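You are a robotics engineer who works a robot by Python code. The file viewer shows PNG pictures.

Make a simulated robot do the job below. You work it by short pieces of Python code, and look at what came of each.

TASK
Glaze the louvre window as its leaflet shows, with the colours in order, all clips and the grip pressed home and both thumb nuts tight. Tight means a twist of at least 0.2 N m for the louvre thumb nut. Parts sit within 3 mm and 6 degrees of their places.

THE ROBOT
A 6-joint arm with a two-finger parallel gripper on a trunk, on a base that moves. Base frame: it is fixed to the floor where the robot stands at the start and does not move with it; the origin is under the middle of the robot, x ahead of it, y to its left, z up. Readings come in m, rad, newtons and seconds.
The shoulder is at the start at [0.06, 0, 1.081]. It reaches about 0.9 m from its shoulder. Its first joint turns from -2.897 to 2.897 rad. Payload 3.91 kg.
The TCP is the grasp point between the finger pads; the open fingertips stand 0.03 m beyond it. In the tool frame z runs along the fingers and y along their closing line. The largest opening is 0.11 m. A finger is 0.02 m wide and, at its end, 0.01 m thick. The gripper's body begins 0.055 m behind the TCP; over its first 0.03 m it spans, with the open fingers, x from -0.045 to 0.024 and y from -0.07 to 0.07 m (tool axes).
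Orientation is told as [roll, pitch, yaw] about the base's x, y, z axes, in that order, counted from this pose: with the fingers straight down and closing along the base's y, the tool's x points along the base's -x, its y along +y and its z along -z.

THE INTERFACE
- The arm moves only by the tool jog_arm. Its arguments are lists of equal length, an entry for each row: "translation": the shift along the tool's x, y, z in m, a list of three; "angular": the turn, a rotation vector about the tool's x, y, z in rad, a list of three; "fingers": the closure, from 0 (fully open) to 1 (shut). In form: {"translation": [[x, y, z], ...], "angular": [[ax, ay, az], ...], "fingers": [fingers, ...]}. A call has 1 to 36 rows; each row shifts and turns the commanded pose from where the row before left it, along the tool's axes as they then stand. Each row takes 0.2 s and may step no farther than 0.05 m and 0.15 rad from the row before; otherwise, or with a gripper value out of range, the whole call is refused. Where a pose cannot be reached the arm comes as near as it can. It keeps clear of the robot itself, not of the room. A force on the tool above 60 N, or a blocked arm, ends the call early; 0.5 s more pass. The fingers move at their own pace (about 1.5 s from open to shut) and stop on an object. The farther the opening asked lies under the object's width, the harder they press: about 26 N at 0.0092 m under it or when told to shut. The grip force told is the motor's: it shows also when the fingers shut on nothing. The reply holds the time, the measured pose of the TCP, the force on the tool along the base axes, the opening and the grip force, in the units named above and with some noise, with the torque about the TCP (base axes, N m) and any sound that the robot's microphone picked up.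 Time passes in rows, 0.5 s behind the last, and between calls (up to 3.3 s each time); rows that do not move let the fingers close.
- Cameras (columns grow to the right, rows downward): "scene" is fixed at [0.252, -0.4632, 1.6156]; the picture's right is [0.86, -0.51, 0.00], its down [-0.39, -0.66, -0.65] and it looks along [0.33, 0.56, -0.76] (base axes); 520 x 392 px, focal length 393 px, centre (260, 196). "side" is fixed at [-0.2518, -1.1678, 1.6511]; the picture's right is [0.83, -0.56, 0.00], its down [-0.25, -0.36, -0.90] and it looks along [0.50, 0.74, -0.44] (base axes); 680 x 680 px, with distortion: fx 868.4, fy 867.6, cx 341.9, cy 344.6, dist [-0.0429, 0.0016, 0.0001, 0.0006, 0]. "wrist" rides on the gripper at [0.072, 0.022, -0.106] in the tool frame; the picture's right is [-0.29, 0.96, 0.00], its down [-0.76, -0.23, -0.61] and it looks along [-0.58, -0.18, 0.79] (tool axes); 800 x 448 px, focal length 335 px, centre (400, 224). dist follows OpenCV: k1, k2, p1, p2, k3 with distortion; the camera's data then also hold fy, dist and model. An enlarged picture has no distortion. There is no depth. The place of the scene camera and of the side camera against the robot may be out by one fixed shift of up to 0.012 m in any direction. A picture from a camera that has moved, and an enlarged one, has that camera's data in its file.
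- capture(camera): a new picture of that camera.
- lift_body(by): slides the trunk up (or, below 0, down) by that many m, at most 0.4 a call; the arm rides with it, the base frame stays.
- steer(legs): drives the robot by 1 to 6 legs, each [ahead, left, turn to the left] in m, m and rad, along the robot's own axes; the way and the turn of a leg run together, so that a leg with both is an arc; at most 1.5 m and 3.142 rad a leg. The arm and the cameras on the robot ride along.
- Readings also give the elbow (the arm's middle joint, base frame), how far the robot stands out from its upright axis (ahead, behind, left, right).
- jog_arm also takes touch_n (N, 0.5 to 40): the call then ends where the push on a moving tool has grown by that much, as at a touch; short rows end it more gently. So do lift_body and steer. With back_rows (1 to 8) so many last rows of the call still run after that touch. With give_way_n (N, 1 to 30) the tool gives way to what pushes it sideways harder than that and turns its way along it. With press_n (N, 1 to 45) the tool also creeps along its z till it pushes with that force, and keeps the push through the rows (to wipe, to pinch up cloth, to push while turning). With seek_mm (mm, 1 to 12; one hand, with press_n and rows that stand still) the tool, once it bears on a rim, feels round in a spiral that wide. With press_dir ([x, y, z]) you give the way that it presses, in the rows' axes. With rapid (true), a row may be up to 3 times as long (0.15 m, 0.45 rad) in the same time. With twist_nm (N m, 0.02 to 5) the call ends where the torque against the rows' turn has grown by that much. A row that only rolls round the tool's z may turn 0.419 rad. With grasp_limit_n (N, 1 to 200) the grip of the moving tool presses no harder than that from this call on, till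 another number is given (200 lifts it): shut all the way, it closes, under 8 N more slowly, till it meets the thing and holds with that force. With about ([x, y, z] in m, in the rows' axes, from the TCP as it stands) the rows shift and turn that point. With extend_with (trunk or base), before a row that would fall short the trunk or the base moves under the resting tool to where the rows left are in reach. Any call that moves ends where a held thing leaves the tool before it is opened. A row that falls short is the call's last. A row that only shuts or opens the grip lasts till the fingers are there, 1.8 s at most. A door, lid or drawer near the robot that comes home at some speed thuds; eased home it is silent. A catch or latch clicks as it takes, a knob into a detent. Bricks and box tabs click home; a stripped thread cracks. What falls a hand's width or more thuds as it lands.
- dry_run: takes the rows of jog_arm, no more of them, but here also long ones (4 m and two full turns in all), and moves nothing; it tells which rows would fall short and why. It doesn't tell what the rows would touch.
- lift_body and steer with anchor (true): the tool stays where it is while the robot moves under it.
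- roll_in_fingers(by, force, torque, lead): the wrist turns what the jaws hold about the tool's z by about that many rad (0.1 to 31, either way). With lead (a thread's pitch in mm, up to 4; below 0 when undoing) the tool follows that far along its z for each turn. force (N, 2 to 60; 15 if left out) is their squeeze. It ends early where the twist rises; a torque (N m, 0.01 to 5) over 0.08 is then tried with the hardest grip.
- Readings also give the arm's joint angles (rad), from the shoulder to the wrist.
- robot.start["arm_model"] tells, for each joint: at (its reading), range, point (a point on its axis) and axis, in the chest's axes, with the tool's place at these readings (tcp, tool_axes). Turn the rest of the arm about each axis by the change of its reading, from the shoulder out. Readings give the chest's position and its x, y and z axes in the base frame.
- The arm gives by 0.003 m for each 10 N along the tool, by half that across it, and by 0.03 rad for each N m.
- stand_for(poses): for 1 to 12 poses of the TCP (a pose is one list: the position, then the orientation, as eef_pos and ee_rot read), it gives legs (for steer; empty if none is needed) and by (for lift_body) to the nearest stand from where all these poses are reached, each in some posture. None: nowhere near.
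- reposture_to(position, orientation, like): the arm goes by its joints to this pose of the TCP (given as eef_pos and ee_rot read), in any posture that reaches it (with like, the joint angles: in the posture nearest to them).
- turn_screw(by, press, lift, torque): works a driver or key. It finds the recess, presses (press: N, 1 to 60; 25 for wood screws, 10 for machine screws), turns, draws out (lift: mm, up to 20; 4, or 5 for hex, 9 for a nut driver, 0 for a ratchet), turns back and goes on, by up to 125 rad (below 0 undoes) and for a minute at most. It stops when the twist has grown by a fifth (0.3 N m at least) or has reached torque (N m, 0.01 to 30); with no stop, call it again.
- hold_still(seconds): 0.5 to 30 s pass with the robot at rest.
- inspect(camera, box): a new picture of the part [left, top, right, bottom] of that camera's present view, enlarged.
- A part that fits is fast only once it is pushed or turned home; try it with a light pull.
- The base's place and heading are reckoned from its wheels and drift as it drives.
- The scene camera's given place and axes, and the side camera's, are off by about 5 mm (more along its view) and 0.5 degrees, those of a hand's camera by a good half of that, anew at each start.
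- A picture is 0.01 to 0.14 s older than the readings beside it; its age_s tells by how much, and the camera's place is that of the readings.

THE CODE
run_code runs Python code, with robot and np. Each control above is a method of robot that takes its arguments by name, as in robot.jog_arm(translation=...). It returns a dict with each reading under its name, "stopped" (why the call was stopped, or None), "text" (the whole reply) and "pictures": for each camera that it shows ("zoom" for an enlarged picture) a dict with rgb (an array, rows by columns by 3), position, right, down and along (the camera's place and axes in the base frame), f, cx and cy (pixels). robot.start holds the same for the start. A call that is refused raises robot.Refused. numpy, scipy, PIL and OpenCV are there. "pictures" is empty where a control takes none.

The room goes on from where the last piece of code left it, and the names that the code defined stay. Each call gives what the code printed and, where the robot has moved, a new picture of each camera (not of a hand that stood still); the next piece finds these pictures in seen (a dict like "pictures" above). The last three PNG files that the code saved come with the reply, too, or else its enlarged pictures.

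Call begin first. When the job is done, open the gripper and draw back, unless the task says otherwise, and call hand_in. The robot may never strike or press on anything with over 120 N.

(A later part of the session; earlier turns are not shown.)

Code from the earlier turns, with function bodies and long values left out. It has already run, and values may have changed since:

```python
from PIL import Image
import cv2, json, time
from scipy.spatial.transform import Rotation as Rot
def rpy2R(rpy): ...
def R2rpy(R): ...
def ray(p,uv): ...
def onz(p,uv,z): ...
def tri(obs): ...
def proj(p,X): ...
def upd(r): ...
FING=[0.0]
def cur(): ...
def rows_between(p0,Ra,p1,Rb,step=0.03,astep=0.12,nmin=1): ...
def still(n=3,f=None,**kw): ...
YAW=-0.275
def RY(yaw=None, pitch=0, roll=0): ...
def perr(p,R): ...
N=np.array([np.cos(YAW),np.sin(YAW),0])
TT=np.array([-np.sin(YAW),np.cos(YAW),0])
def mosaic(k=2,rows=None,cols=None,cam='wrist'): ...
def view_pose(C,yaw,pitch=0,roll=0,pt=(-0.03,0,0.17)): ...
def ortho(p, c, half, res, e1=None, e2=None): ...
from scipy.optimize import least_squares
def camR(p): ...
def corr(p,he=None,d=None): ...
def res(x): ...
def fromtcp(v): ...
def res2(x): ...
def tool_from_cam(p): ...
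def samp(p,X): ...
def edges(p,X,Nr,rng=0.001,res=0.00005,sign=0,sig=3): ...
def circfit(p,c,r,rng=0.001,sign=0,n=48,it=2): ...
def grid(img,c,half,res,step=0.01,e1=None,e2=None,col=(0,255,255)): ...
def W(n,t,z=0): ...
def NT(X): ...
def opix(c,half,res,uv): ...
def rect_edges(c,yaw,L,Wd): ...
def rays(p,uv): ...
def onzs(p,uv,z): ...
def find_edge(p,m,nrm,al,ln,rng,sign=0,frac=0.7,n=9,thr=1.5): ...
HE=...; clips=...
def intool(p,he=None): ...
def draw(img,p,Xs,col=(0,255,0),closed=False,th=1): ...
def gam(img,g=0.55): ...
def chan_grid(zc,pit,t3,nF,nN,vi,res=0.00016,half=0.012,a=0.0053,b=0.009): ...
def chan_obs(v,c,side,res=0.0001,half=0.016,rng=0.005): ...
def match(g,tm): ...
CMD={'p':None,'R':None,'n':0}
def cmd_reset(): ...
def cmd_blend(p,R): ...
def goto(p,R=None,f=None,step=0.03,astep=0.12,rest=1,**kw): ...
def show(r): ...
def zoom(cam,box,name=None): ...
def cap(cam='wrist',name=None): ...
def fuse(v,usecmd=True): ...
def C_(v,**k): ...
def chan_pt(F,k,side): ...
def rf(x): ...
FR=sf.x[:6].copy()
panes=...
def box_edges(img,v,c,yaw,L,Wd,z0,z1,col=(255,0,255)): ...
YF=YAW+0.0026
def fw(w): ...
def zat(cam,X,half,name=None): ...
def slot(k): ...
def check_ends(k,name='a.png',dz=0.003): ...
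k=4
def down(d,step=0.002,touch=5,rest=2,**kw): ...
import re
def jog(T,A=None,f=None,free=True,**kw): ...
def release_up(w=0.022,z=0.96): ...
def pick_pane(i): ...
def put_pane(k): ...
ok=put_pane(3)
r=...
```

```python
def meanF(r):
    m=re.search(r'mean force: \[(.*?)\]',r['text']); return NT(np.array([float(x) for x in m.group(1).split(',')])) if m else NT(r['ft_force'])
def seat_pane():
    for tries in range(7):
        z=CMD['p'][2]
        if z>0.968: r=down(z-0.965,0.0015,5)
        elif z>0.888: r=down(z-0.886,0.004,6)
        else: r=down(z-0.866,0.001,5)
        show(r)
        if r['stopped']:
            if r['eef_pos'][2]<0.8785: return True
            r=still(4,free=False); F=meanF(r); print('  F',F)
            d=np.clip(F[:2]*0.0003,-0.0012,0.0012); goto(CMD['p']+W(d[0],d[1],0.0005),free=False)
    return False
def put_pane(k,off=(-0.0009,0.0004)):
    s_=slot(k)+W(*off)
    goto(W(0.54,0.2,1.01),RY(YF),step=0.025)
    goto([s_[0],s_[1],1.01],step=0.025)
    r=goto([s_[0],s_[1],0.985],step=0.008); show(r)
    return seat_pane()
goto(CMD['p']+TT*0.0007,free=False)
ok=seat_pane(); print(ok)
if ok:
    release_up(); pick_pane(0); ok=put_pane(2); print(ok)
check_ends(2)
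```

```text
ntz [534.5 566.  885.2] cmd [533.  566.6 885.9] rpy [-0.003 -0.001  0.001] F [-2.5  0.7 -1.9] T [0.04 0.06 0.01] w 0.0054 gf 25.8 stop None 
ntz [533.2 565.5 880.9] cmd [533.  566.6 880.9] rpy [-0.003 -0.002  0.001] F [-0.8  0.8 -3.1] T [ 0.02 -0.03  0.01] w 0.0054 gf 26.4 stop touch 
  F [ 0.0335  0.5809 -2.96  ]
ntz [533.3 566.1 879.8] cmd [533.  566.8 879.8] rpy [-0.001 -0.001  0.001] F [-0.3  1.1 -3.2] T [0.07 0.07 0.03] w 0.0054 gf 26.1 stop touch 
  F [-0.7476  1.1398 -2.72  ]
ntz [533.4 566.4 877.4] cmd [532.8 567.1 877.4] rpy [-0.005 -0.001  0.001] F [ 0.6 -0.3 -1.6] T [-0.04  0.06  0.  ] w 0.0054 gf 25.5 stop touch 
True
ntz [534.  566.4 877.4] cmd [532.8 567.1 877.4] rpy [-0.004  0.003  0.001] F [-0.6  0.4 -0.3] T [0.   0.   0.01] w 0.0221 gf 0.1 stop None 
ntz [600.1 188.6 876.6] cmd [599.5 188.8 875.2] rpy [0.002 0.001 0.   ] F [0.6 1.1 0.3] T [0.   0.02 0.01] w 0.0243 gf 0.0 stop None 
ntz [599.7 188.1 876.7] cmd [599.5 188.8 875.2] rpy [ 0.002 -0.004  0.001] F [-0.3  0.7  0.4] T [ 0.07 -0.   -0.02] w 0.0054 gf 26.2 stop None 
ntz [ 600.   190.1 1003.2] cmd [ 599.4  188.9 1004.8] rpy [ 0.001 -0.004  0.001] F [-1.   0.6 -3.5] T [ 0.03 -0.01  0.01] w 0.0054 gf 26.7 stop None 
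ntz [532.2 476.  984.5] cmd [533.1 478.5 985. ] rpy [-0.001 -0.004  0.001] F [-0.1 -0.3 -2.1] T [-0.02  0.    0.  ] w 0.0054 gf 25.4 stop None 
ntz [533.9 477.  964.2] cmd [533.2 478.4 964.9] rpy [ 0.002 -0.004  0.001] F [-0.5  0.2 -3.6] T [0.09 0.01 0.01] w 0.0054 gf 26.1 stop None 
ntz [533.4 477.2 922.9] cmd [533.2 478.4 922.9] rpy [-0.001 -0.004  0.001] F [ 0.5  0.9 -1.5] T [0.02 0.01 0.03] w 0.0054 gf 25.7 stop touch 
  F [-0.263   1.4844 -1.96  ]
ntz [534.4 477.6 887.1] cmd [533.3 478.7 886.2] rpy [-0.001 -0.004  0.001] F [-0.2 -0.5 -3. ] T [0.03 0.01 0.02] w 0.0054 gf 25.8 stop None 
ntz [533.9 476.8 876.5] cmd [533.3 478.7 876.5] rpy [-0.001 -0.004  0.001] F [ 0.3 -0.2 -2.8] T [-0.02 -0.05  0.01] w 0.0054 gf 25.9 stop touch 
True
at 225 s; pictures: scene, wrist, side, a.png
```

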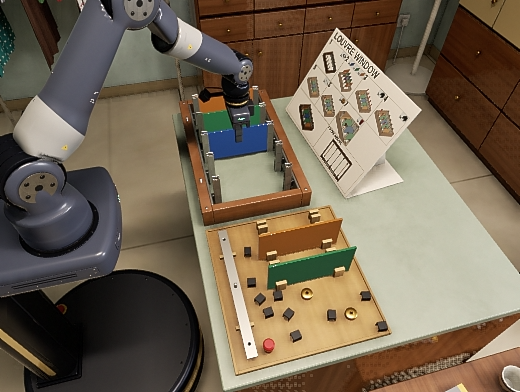

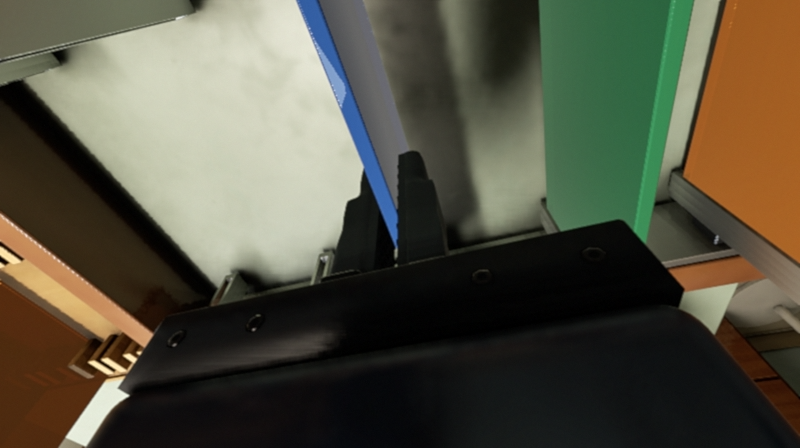

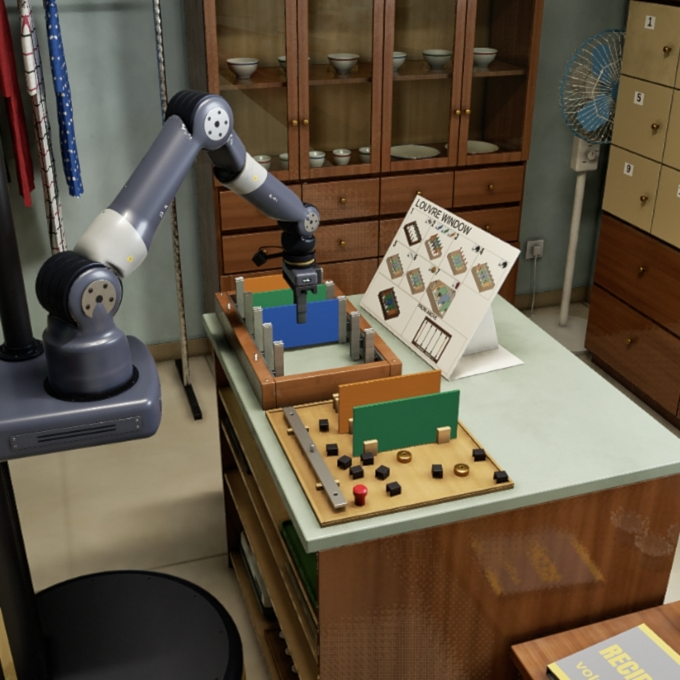

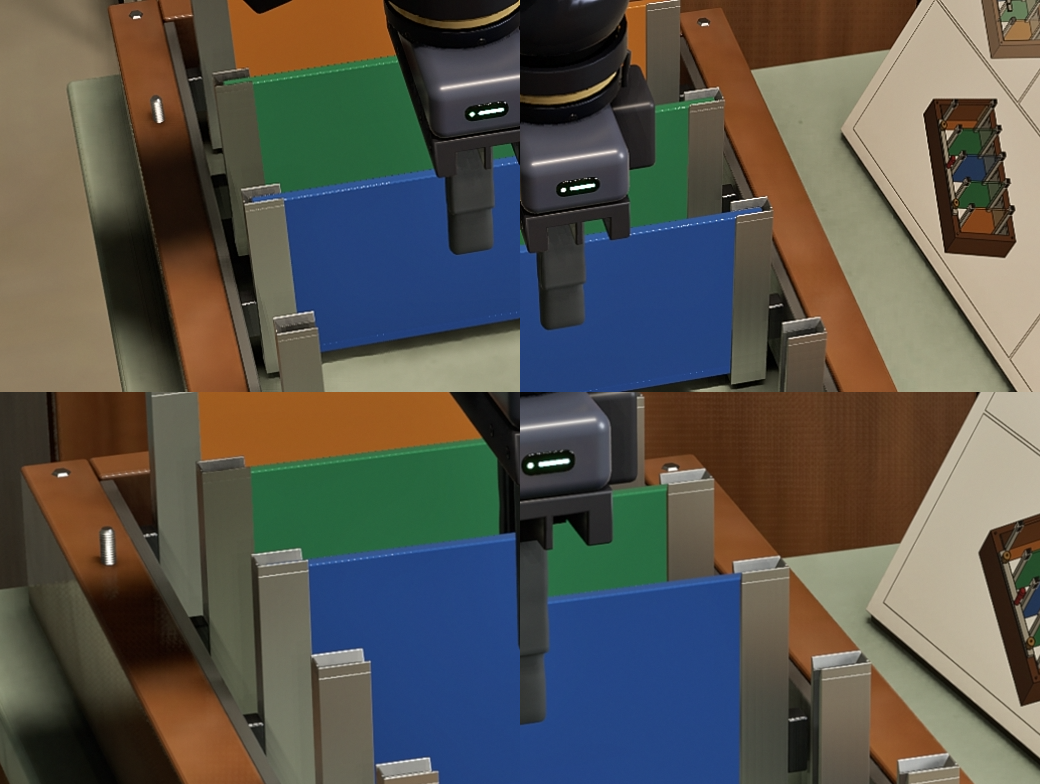

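```python
release_up(); pick_pane(4); ok=put_pane(1,(-0.0007,0.0007)); print(ok)
if ok:
    release_up(); pick_pane(2); ok=put_pane(0,(-0.0007,0.0007)); print(ok)
check_ends(0)
```

```text
ntz [533.4 477.1 876.5] cmd [533.3 478.7 876.5] rpy [-0.001 -0.002  0.001] F [ 0.1 -0.2  0. ] T [-0.01  0.03 -0.01] w 0.0223 gf 0.1 stop None 
ntz [599.8  28.1 874.8] cmd [599.8  29.4 875. ] rpy [-0.001  0.001  0.002] F [ 0.6 -0.6  0.1] T [ 0.   -0.01  0.02] w 0.0239 gf 0.1 stop None 
ntz [599.5  28.4 875. ] cmd [599.8  29.4 875. ] rpy [-0.001  0.001  0.003] F [ 0.2  0.8 -0.4] T [ 0.07 -0.45  0.07] w 0.0052 gf 26.0 stop None 
ntz [ 598.4   28.2 1005.3] cmd [ 599.7   29.4 1005. ] rpy [-0.001  0.003  0.002] F [-1.4 -0.2 -2.2] T [-0.05 -0.01  0.01] w 0.0052 gf 26.0 stop None 
ntz [534.6 390.6 986.4] cmd [533.6 391.  985.1] rpy [-0.003  0.003  0.002] F [ 0.2  0.2 -3.1] T [0.01 0.   0.  ] w 0.0052 gf 26.1 stop None 
ntz [532.6 389.7 966.9] cmd [533.6 390.9 965.1] rpy [0.005 0.001 0.002] F [ 0.6  1.3 -1.4] T [ 0.12 -0.02 -0.04] w 0.0052 gf 25.8 stop None 
ntz [534.9 390.  884.8] cmd [533.7 390.8 885.9] rpy [0.    0.002 0.002] F [-0.1 -0.3 -2. ] T [ 0.02 -0.04 -0.03] w 0.0052 gf 25.8 stop None 
ntz [534.3 389.3 878.5] cmd [533.7 390.8 878.5] rpy [0.    0.001 0.002] F [-1.2  0.5 -1.5] T [ 0.01 -0.03 -0.01] w 0.0052 gf 26.4 stop touch 
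  F [-0.6456  0.4101 -1.7   ]
ntz [533.5 389.6 877.5] cmd [533.5 391.  877.5] rpy [0.    0.001 0.002] F [-1.1  0.7 -2.1] T [-0.02 -0.06  0.03] w 0.0052 gf 26.2 stop touch 
True
ntz [534.1 389.4 877.7] cmd [533.5 391.  877.5] rpy [-0.002  0.001  0.002] F [-1.1 -0.3  0.3] T [-0.01 -0.    0.02] w 0.0222 gf 0.1 stop None 
ntz [598.9 110.1 874.8] cmd [599.5 109.4 875. ] rpy [-0.002  0.002  0.002] F [-0.3  0.2 -0.9] T [-0.03  0.    0.01] w 0.0245 gf 0.1 stop None 
ntz [599.3 108.6 875.5] cmd [599.5 109.4 875. ] rpy [-0.002  0.004  0.002] F [ 0.6  0.6 -0.9] T [ 0.1  -0.15  0.03] w 0.0053 gf 26.1 stop None 
ntz [ 599.3  108.5 1006.2] cmd [ 599.6  109.2 1005.1] rpy [-0.002  0.004  0.002] F [ 0.6  0.2 -2.7] T [0.01 0.01 0.01] w 0.0053 gf 26.2 stop None 
ntz [534.7 302.2 984. ] cmd [533.8 302.9 984.9] rpy [-0.001  0.001  0.001] F [ 0.  -0.1 -2.8] T [-0.03 -0.02  0.  ] w 0.0053 gf 25.7 stop None 
ntz [534.4 302.9 965.9] cmd [533.9 302.9 965.1] rpy [ 0.001 -0.001  0.001] F [ 0.1  0.9 -1.7] T [ 0.02 -0.03  0.  ] w 0.0053 gf 26.0 stop None 
ntz [535.5 302.3 884.3] cmd [534.  302.9 885.9] rpy [0.001 0.001 0.001] F [-1.2  1.4 -2.5] T [-0.01  0.03 -0.05] w 0.0053 gf 26.4 stop None 
ntz [535.5 301.3 877.8] cmd [534.  302.9 877.8] rpy [0.001 0.002 0.001] F [ 0.9 -0.1 -0.6] T [-0.14  0.22  0.08] w 0.0053 gf 26.1 stop touch 
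True
at 290 s; pictures: scene, wrist, side, a.png
```

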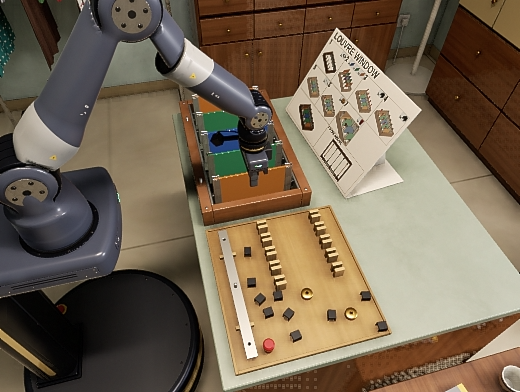

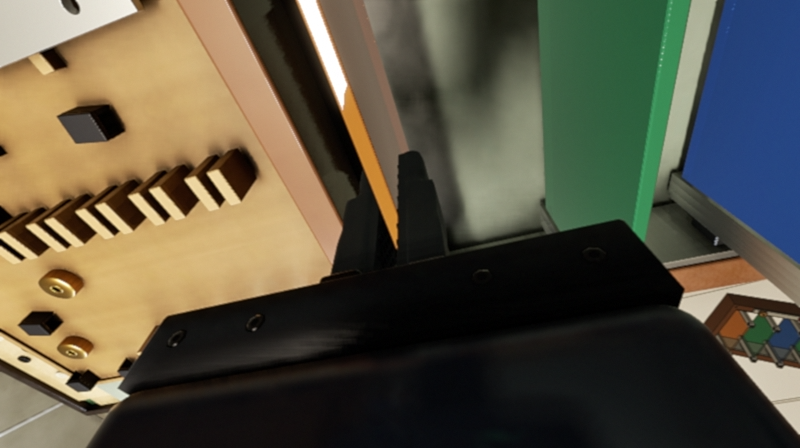

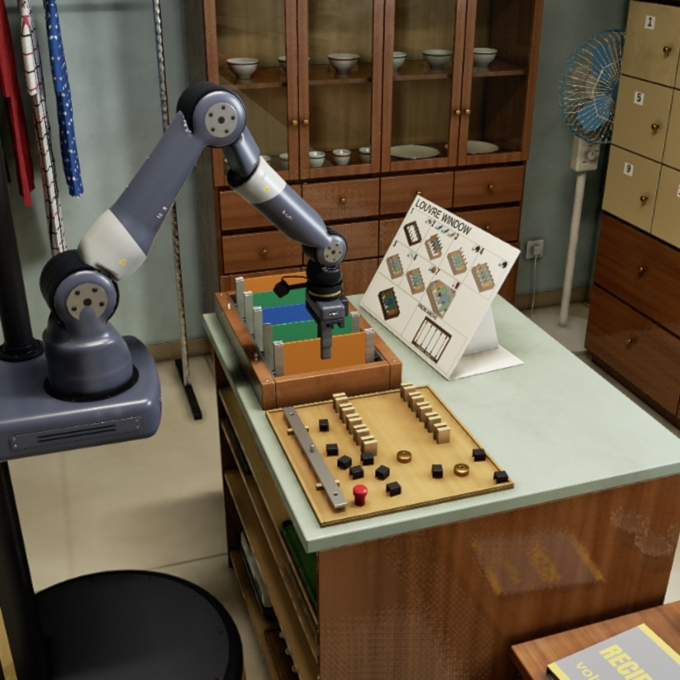

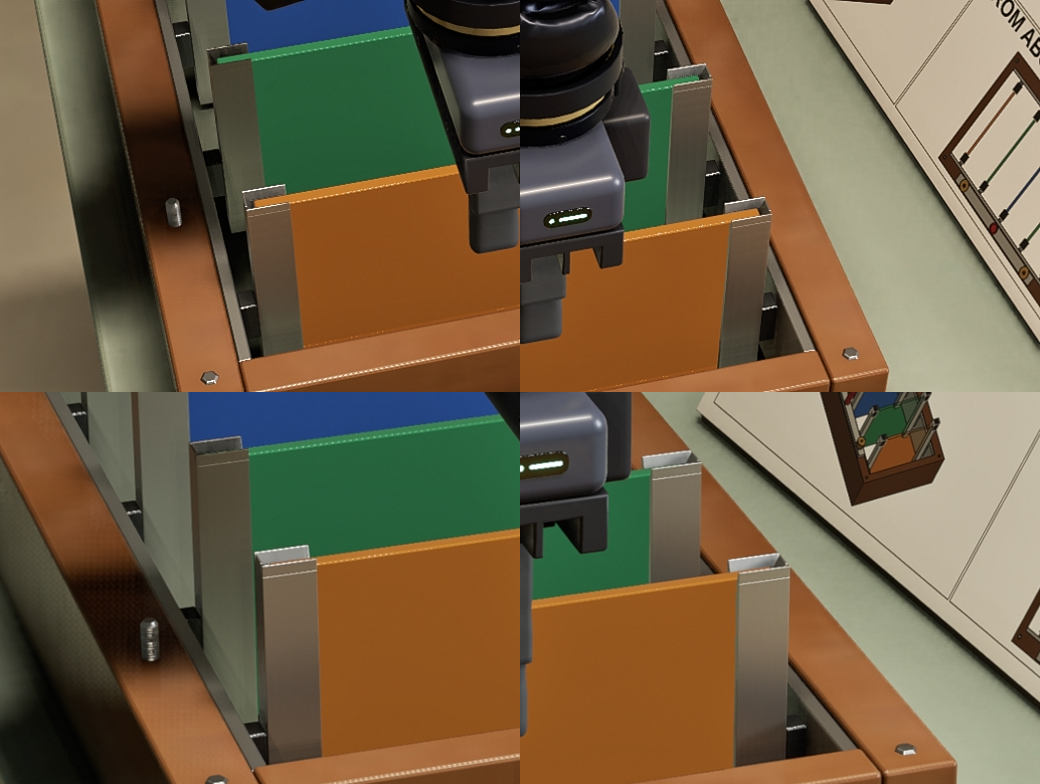

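```python
release_up(z=0.99)
r=goto(W(0.50,0.36,1.08),RY(YF),f=0.0)
r=goto(W(0.55,0.36,1.08),RY(YF,pitch=-0.75)); show(r)
m=mosaic(4,rows=[0,1,2],cols=[0,1,2,3]); LF=m
cl=C_(m)
Image.fromarray(m['rgb']).rotate(180).resize((1600,672),Image.LANCZOS).save('a.png')
```

```text
ntz [535.9 301.3 878.1] cmd [534.  302.9 877.8] rpy [0.001 0.002 0.001] F [-0.5 -0.5  0.2] T [ 0.02  0.01 -0.02] w 0.0224 gf 0.0 stop None 
ntz [ 550.3  358.6 1079.6] cmd [ 550.   359.8 1080. ] rpy [ 0.006 -0.755 -0.004] F [ 0.4 -0.3  0.4] T [ 0.   -0.01 -0.01] w 0.1097 gf 0.0 stop None
at 297 s; pictures: scene, wrist, side, a.png
```

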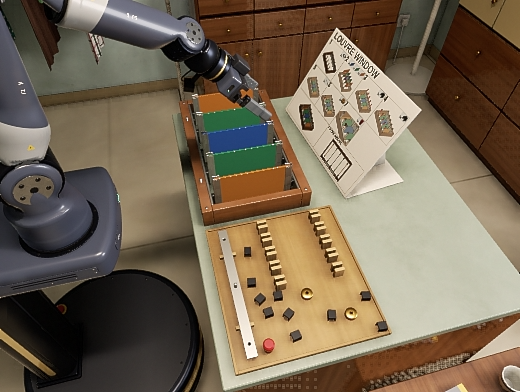

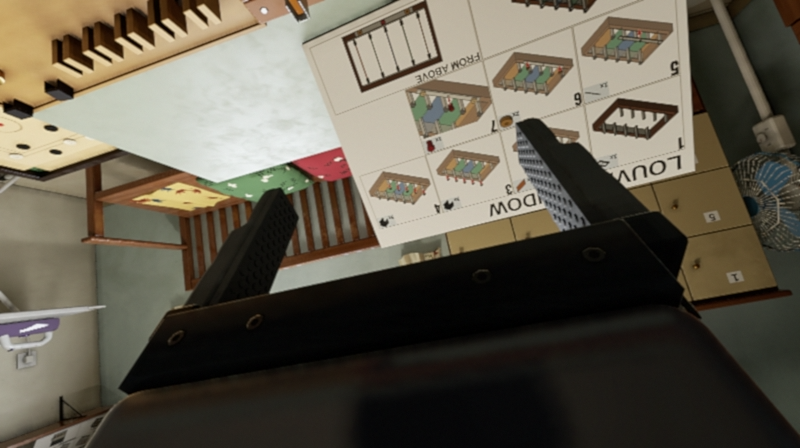

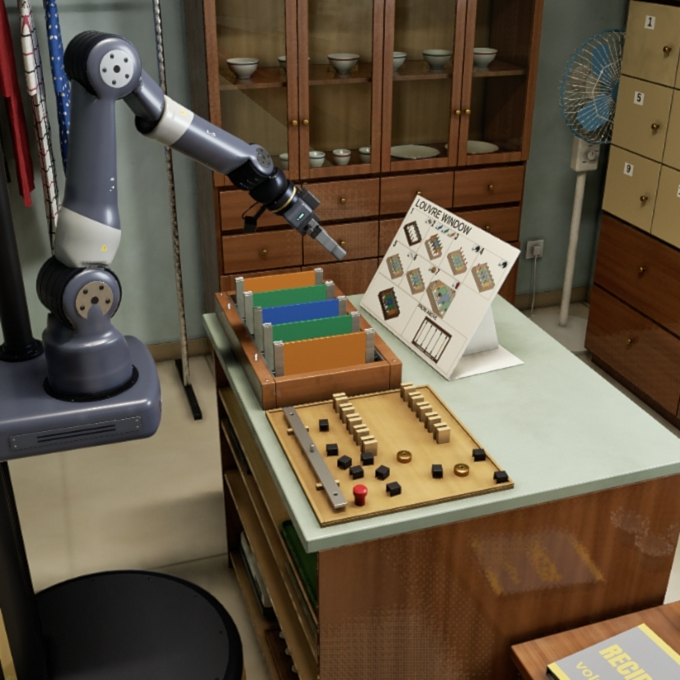

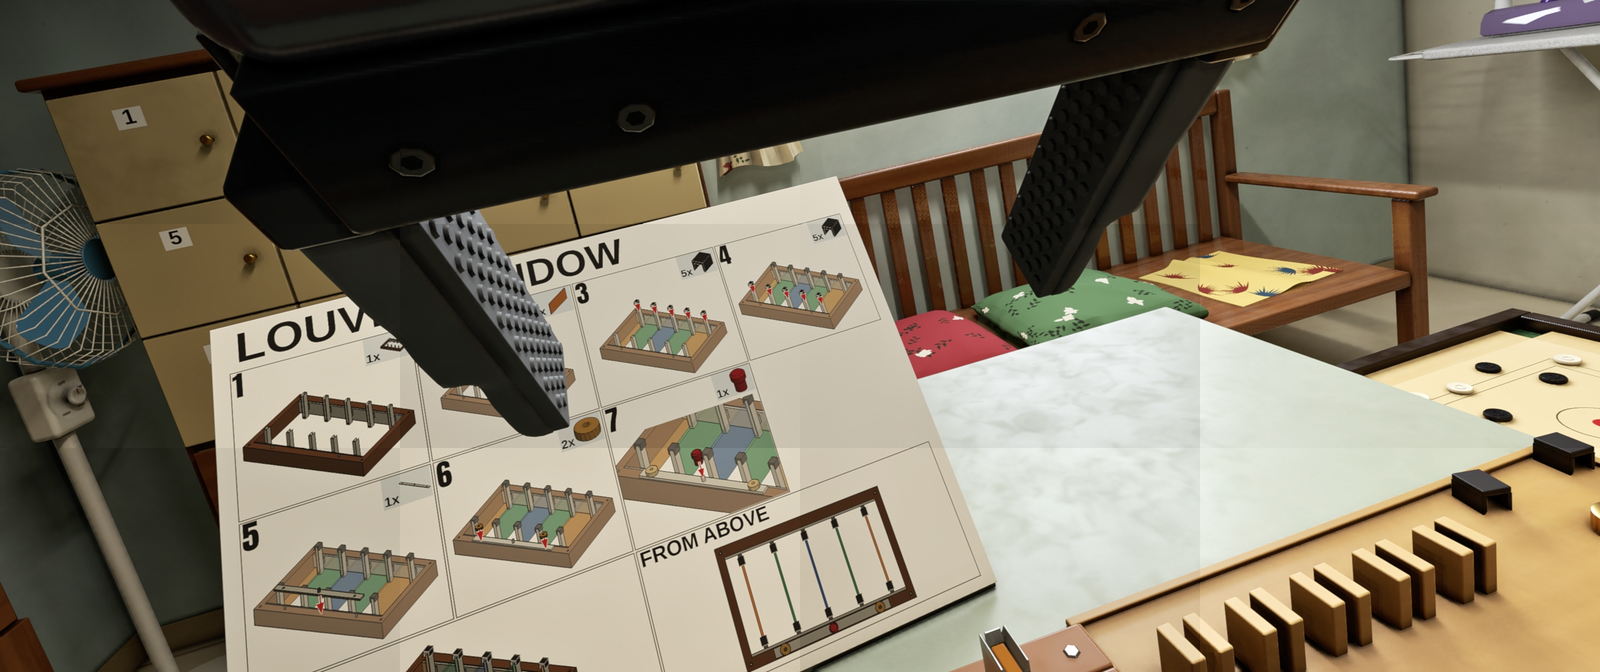

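```python
zs=[zoom('wrist',b) for b in ([360,150,493,225],[390,80,523,155],[325,10,458,85],[560,15,693,90])]
ims=[z['rgb'][::-1,::-1] for z in zs]
Image.fromarray(np.vstack([np.hstack(ims[:2]),np.hstack(ims[2:])])).save('a.png')
```

```text
at 297 s; pictures: a.png
```

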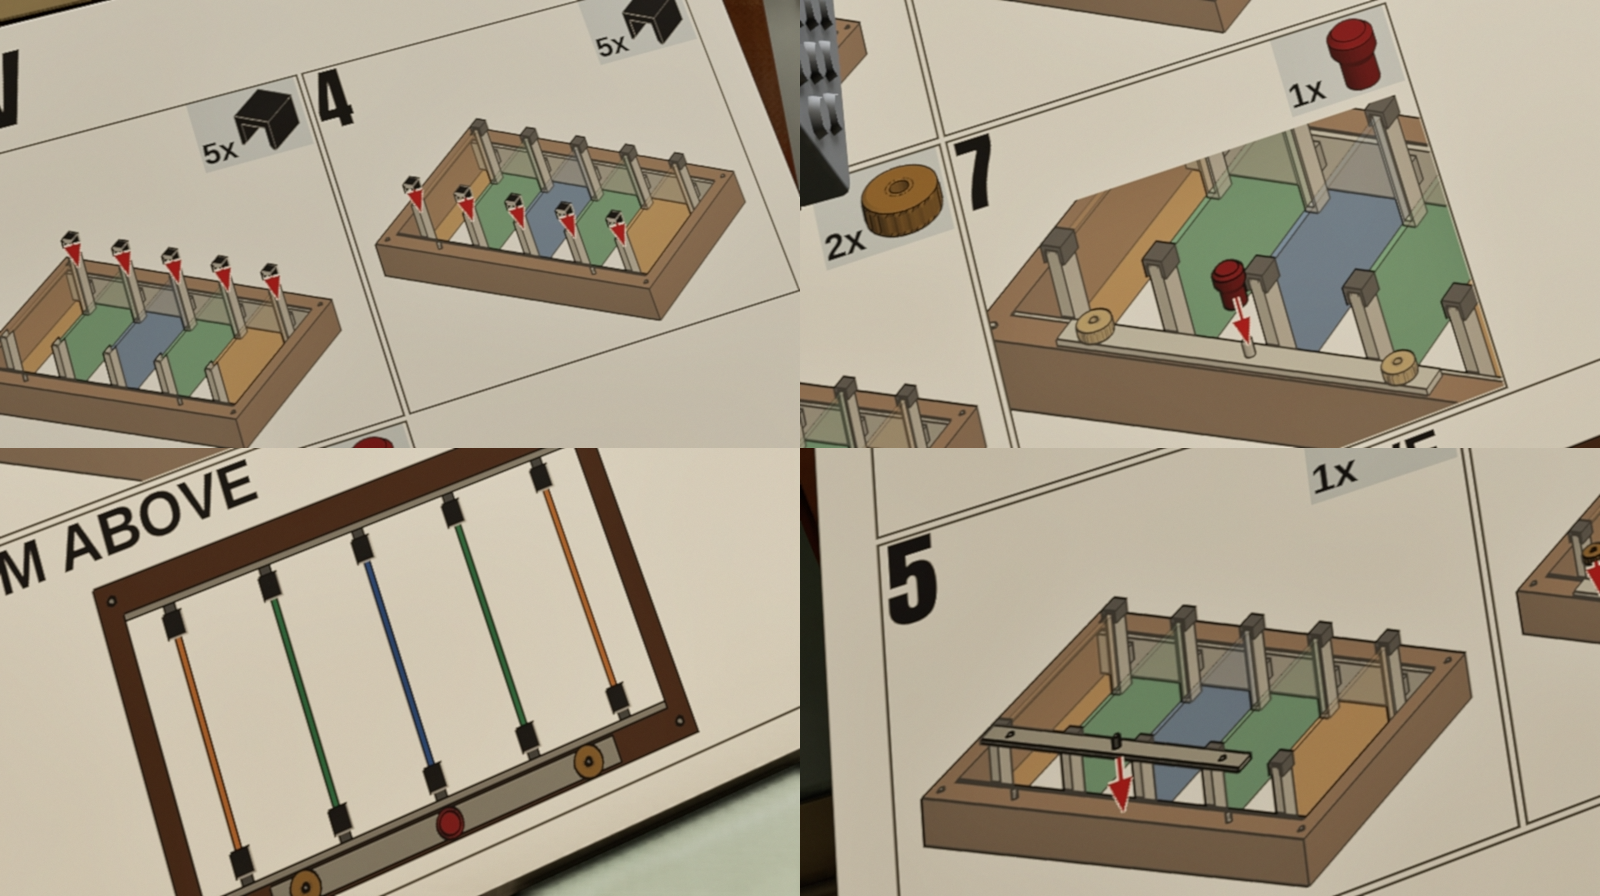

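```python
LZ=zs[2]
goto(W(0.50,0.30,1.06),RY(YF))
goto(W(0.45,0.05,1.0),RY(YF))
r=goto(W(0.42,-0.02,0.90),RY(YF)); show(r)
m1=mosaic(4,rows=[0,1,2],cols=[1,2]); 
r=goto(W(0.49,-0.06,0.90),RY(YF+1.57)); show(r)
m2=mosaic(4,rows=[0,1,2],cols=[1,2])
Image.fromarray(gam(np.hstack([m1['rgb'][350:1150,300:1300],m2['rgb'][350:1150,300:1300]]),0.6)).resize((1600,640),Image.LANCZOS).save('a.png')
print(np.c_[NT(clips[:,:3])*1000,np.degrees(clips[:,3]-YAW)].round(1))
```

```text
ntz [420.2 -20.5 898.8] cmd [420.  -20.  899.9] rpy [ 0.004 -0.006  0.004] F [ 0.   0.3 -0.1] T [-0.01 -0.   -0.02] w 0.1097 gf 0.1 stop None 
ntz [489.7 -59.8 899.6] cmd [490. -60. 900.] rpy [-0.006  0.     1.574] F [0.5 0.  0.7] T [-0.04  0.02 -0.02] w 0.1097 gf 0.0 stop None 
[[ 706.2  -45.4  802.   -12.4]
 [ 711.6 -111.2  801.7   -5.5]
 [ 614.9  -69.6  802.   -17.5]
 [ 516.7    2.8  801.7   -5.6]
 [ 527.2  -43.6  801.6   35.8]
 [ 525.4  -73.4  801.4    8.1]
 [ 485.9  -29.5  801.6    5.8]
 [ 476.2    5.1  801.7   31.8]
 [ 468.    49.2  801.6  -10.4]
 [ 478.2  131.3  801.6   78.1]]
at 306 s; pictures: scene, wrist, side, a.png
```

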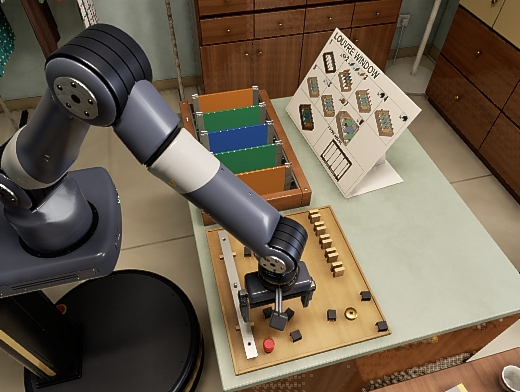

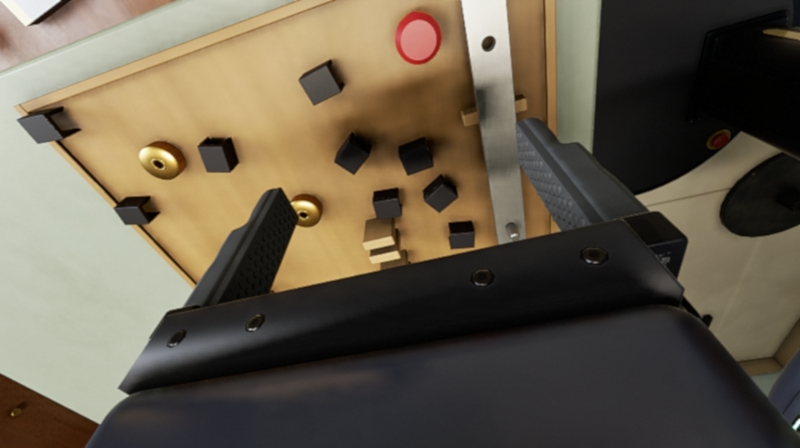

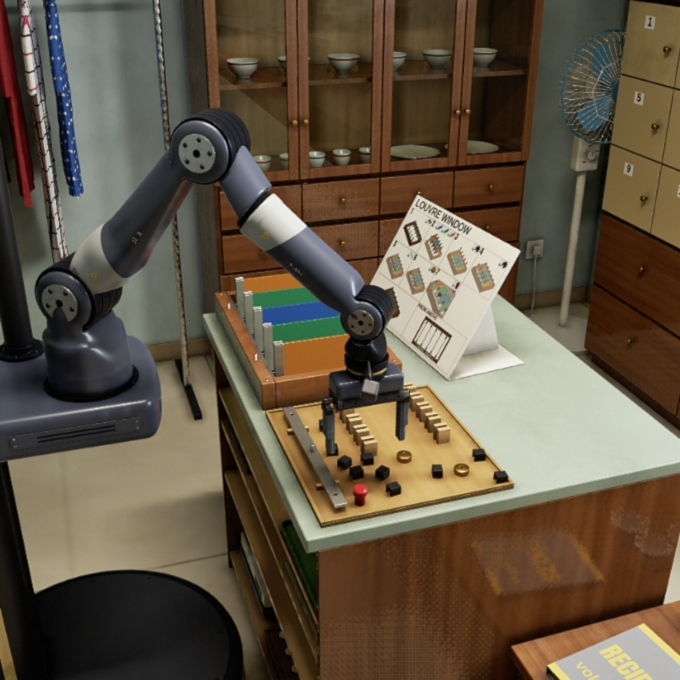

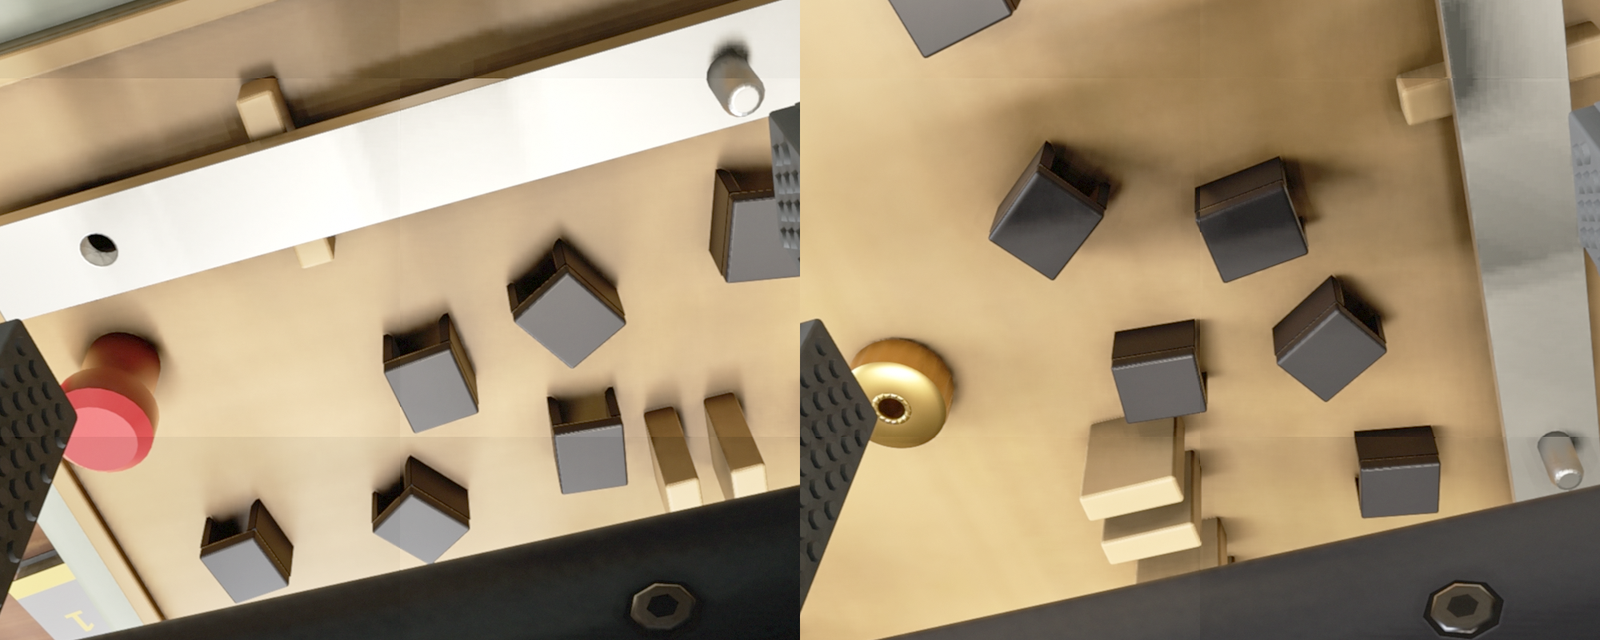

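```python
goto(W(0.47,0.0,1.0),RY(YF+1.57)); goto(W(0.45,0.25,1.0),RY(YF))
r=upd(robot.steer(legs=[[0.005,0.06,0]])); print(r['robot x, y, heading']); cmd_reset()
def survey(poses):
    vs=[]
    for (n_,t_,yw,z_) in poses:
        r=goto(W(n_,t_,z_),RY(YF+yw)); assert not r['stopped']
        vs.append(mosaic(2))
    return vs
def fit_frame(vs,F0,fixed=True):
    ff=[fuse(v) for v in vs]; CO=[]
    for i,v in enumerate(ff):
        c_=corr(v)
        for k in range(5):
            for side in (1,-1):
                c=chan_pt(F0,k,side)-side*N*0.0088; o=chan_obs(c_,c,side,rng=0.006)
                if o: CO.append((i,k,side,o[0]))
    def rf(x):
        Dv=x[6:].reshape(-1,6); cs=[corr(v,HE,d) for v,d in zip(ff,Dv)]
        a=np.concatenate([(proj(cs[i],chan_pt(x[:6],k,sd))-uv)/0.4 for i,k,sd,uv in CO])
        return np.concatenate([np.sign(a)*np.sqrt(4*np.log1p(a*a/4)),(Dv[:,:3]/0.0004).ravel(),(Dv[:,3:]/0.0012).ravel(),(x[3:6]-[0.8896,0.088,0.207])/[0.0004,0.0001,0.0003]])
    x0=np.r_[F0,np.zeros(6*len(vs))]
    dd=np.median([NT(onz(corr(ff[i]),uv,F0[3])-chan_pt(F0,k,sd)) for i,k,sd,uv in CO],0); x0[:2]+=dd[:2]
    sf=least_squares(rf,x0,x_scale=0.001)
    print(len(CO),[(i,k,sd) for i,k,sd,_ in CO]); print(sf.x[:6]*1000,np.sqrt(np.diag(np.linalg.inv(sf.jac.T@sf.jac)))[:6]*1000,np.std(sf.fun[:2*len(CO)]))
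    return sf.x[:6].copy(),[corr(v,HE,d) for v,d in zip(ff,sf.x[6:].reshape(-1,6))]
fr2=survey([(0.42,0.33,0,0.97),(0.42,0.47,0,0.97),(0.42,0.61,0,0.97),(0.61,0.61,0,0.97),(0.61,0.47,0,0.97),(0.61,0.33,0,0.97)])
FR_old=FR.copy(); FR,cf2=fit_frame(fr2,FR); print((FR-FR_old)*1000)
```

```text
[0.1017, 0.2703, -0.277]
18 [(0, 2, -1), (1, 0, -1), (1, 2, -1), (1, 3, -1), (2, 1, -1), (2, 2, -1), (2, 3, -1), (2, 4, -1), (3, 1, 1), (3, 2, 1), (3, 3, 1), (3, 4, 1), (4, 0, 1), (4, 2, 1), (4, 3, 1), (4, 4, 1), (5, 1, 1), (5, 2, 1)]
[534.6748 478.7106   1.6971 890.089   88.0147 207.1122] [0.2383 0.2162 0.6664 0.2251 0.0798 0.2495] 0.9462606610724503
[ 0.5924  0.4128 -0.472   0.2675  0.0177 -0.0628]
at 322 s; pictures: scene, wrist, side, 496_zoom.png, 497_zoom.png, 498_zoom.png
```

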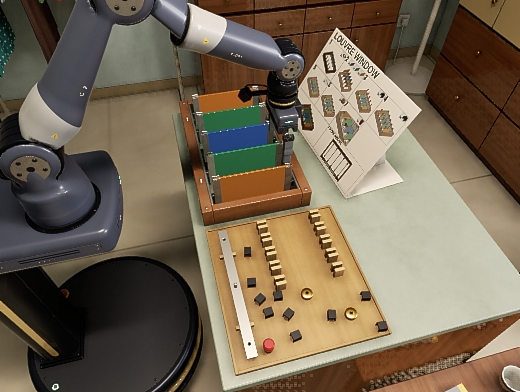

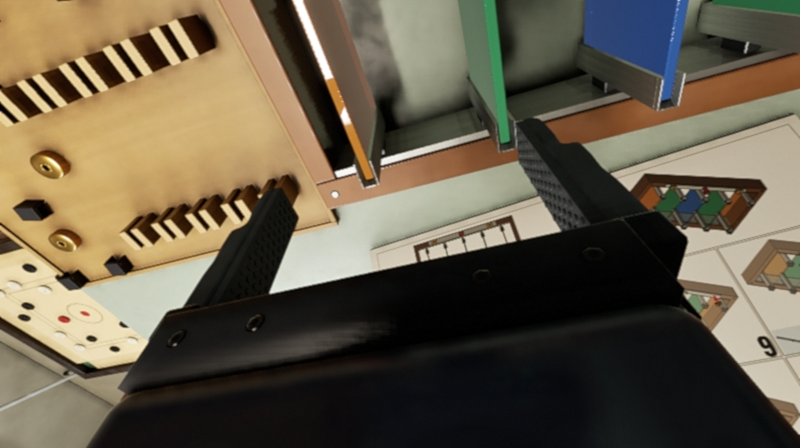

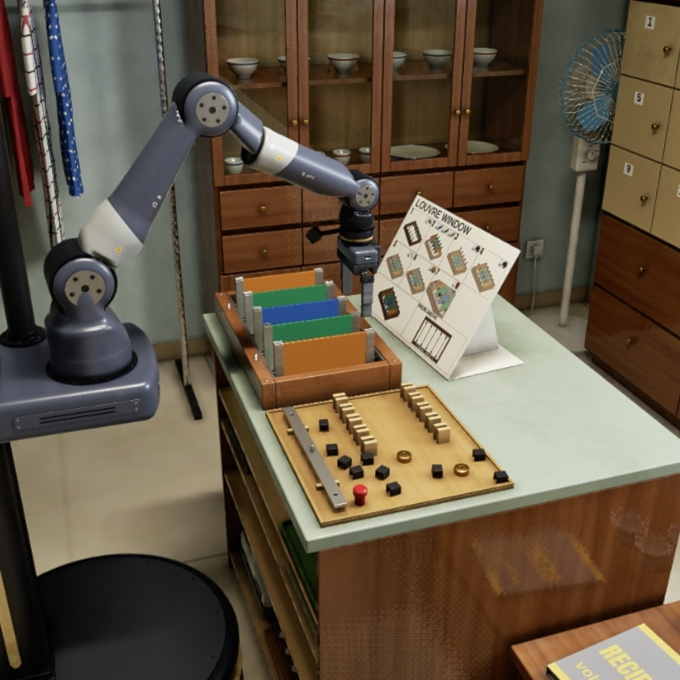

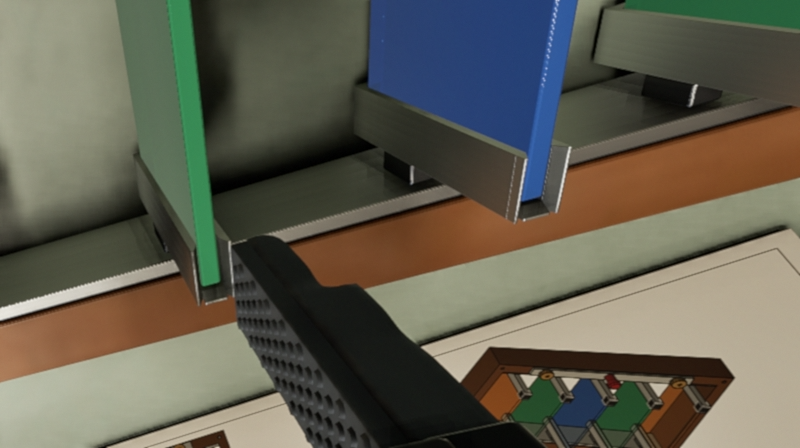

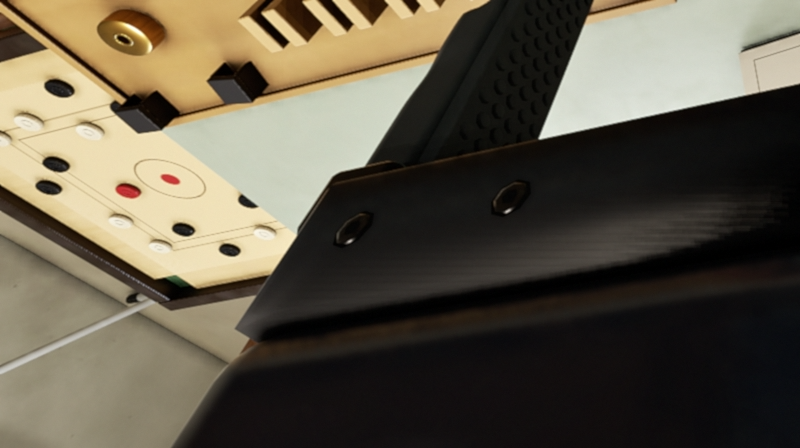

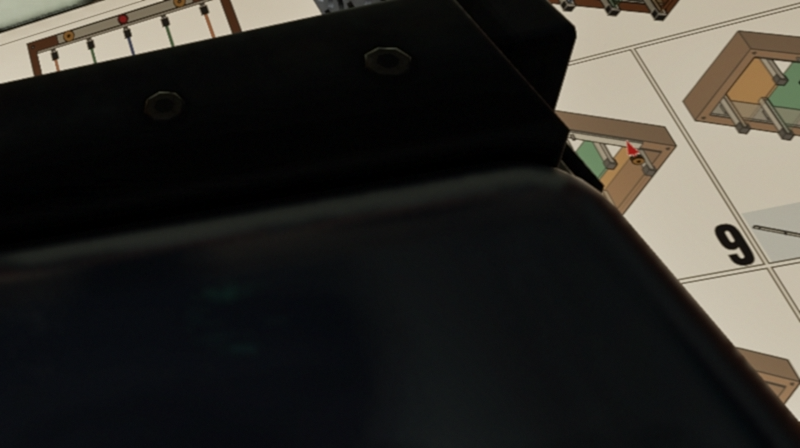

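```python
A=np.vstack([ortho(cf2[0],W(0.415,0.33,0.835),(0.12,0.035),0.00016),ortho(cf2[2],W(0.415,0.63,0.835),(0.12,0.035),0.00016)])
Image.fromarray(A).save('a.png')
im=LF['rgb'][::-1,::-1]; Image.fromarray(im[940:1344,1400:1900]).resize((1500,1212),Image.LANCZOS).save('b.png')
```

```text
at 322 s; pictures: a.png, b.png
```

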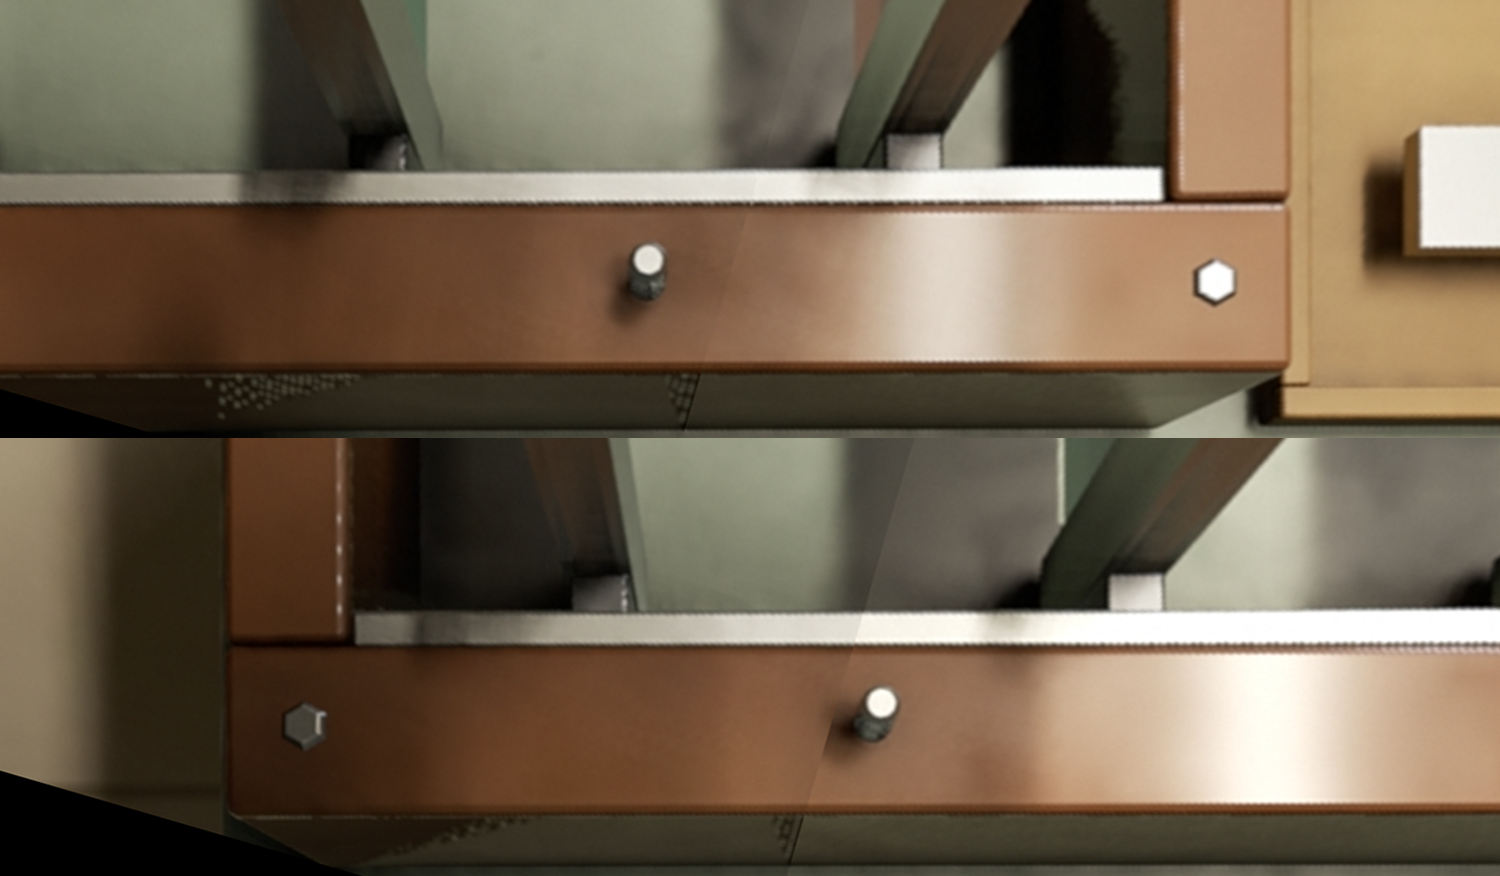

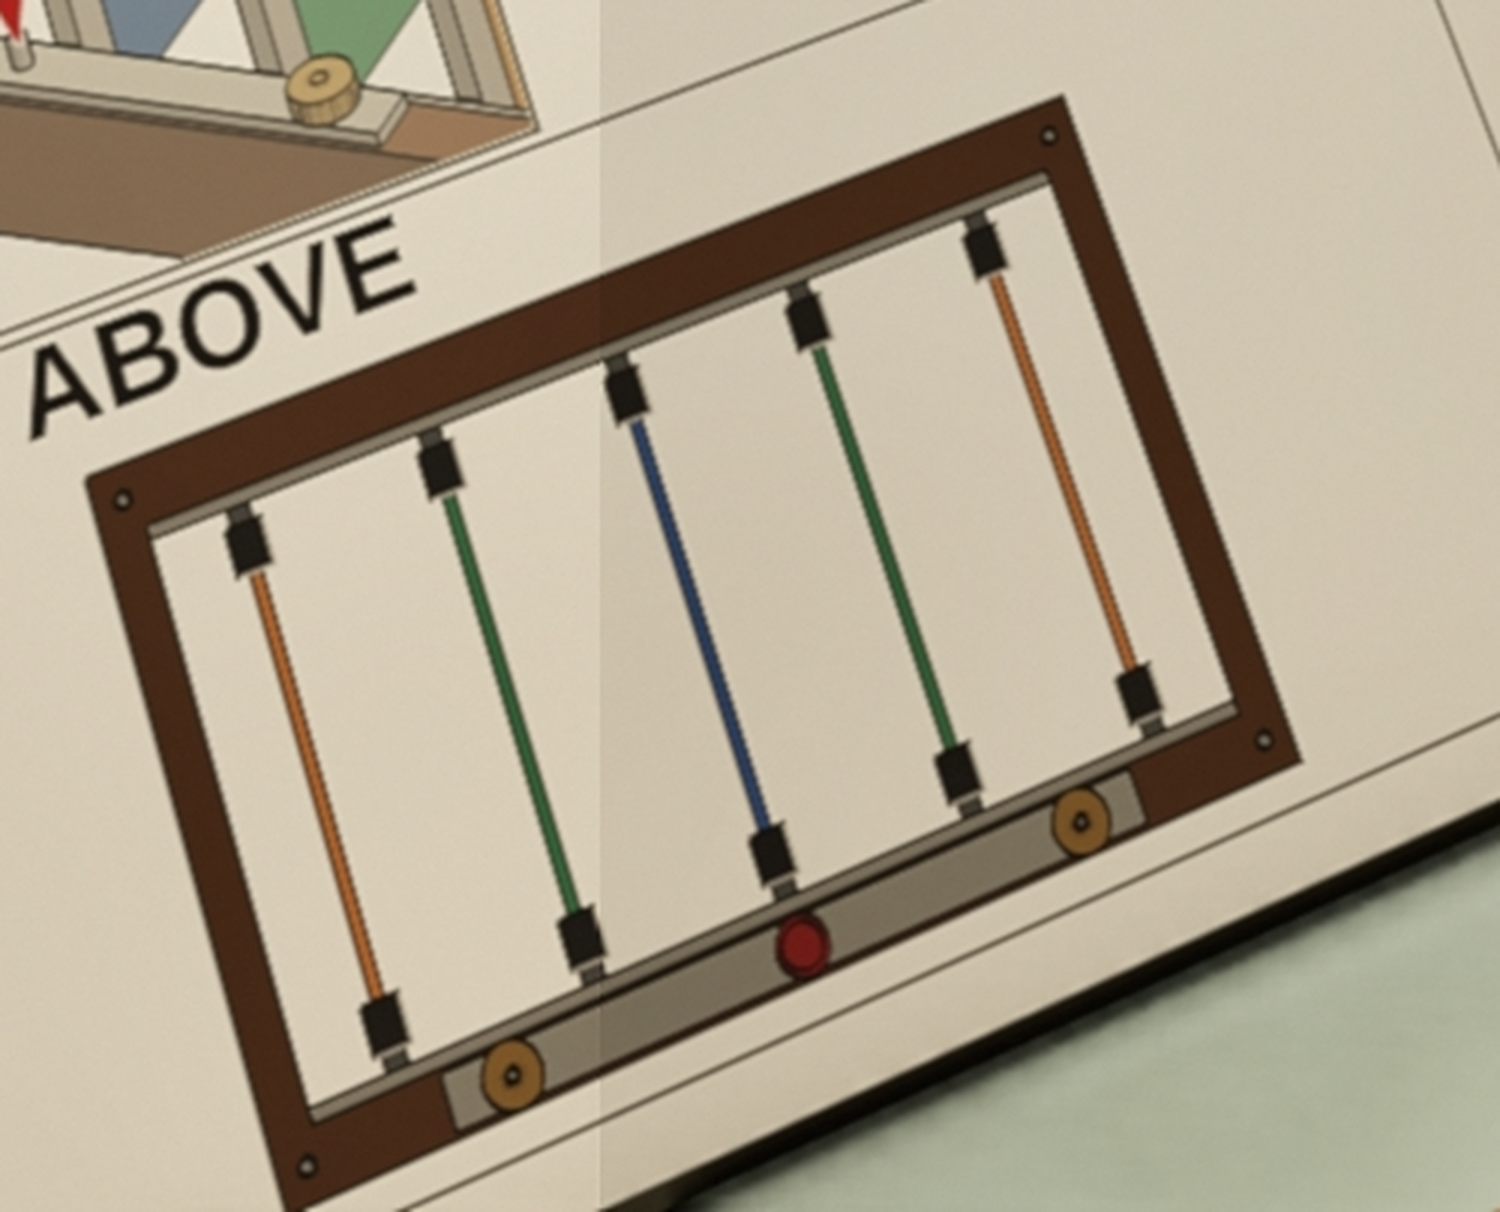

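```python
def op(c,uv): return opix(c,(0.12,0.035),0.00016,uv)
for nm,X_ in (('screwR',op(W(0.415,0.33,0.835),(1215,281))),('screwL',op(W(0.415,0.63,0.835),(303,726-438))),('stud1 base',op(W(0.415,0.33,0.835),(647,283))),('stud2 base',op(W(0.415,0.63,0.835),(873,724-438)))): print(nm,NT(X_)*1000)
sn=0.5347-0.4045; st=0.2228
Hm=cv2.getPerspectiveTransform(np.float32([(123,499),(1049,135),(1264,740),(307,1166)]),np.float32([(sn,st),(sn,-st),(-sn,-st),(-sn,st)])*1000)
q=np.float32([(248,543),(441,467),(627,391),(808,320),(985,248),(384,1026),(582,938),(773,854),(958,774),(1138,693),(512,1075),(803,946),(1081,822)])
print(cv2.perspectiveTransform(q[None],Hm)[0].round(1))
# stud tops from two views each
def stud_guess(i,c,uv): return proj(cf2[i],op(c,uv))
u1=stud_guess(0,W(0.415,0.33,0.835),(648,259)); u2=stud_guess(2,W(0.415,0.63,0.835),(881,703-438))
G=[]
for (i,u) in ((0,u1),(2,u2)):
    X_=onz(cf2[i],u,0.853); print(NT(X_)*1000)
    G.append(np.hstack([ortho(cf2[j],X_,0.012,0.0001) for j in range(3)]))
Image.fromarray(np.vstack(G)).save('a.png')
```

```text
screwR [405.04 255.6  835.  ]
screwL [403.92 701.52 835.  ]
stud1 base [404.72 346.48 835.  ]
stud2 base [404.24 610.32 835.  ]
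[[  95.7  176.9]
 [  95.3   88.1]
 [  95.9   -0.1]
 [  95.4  -87.9]
 [  95.9 -176.4]
 [ -94.7  177.4]
 [ -94.2   88.4]
 [ -94.1    0.1]
 [ -94.4  -87.6]
 [ -93.6 -175.7]
 [-130.3  132.5]
 [-130.5   -0.3]
 [-130.4 -132.6]]
[403.624  346.7286 853.    ]
[403.0175 610.9202 853.    ]
at 322 s; pictures: a.png
```

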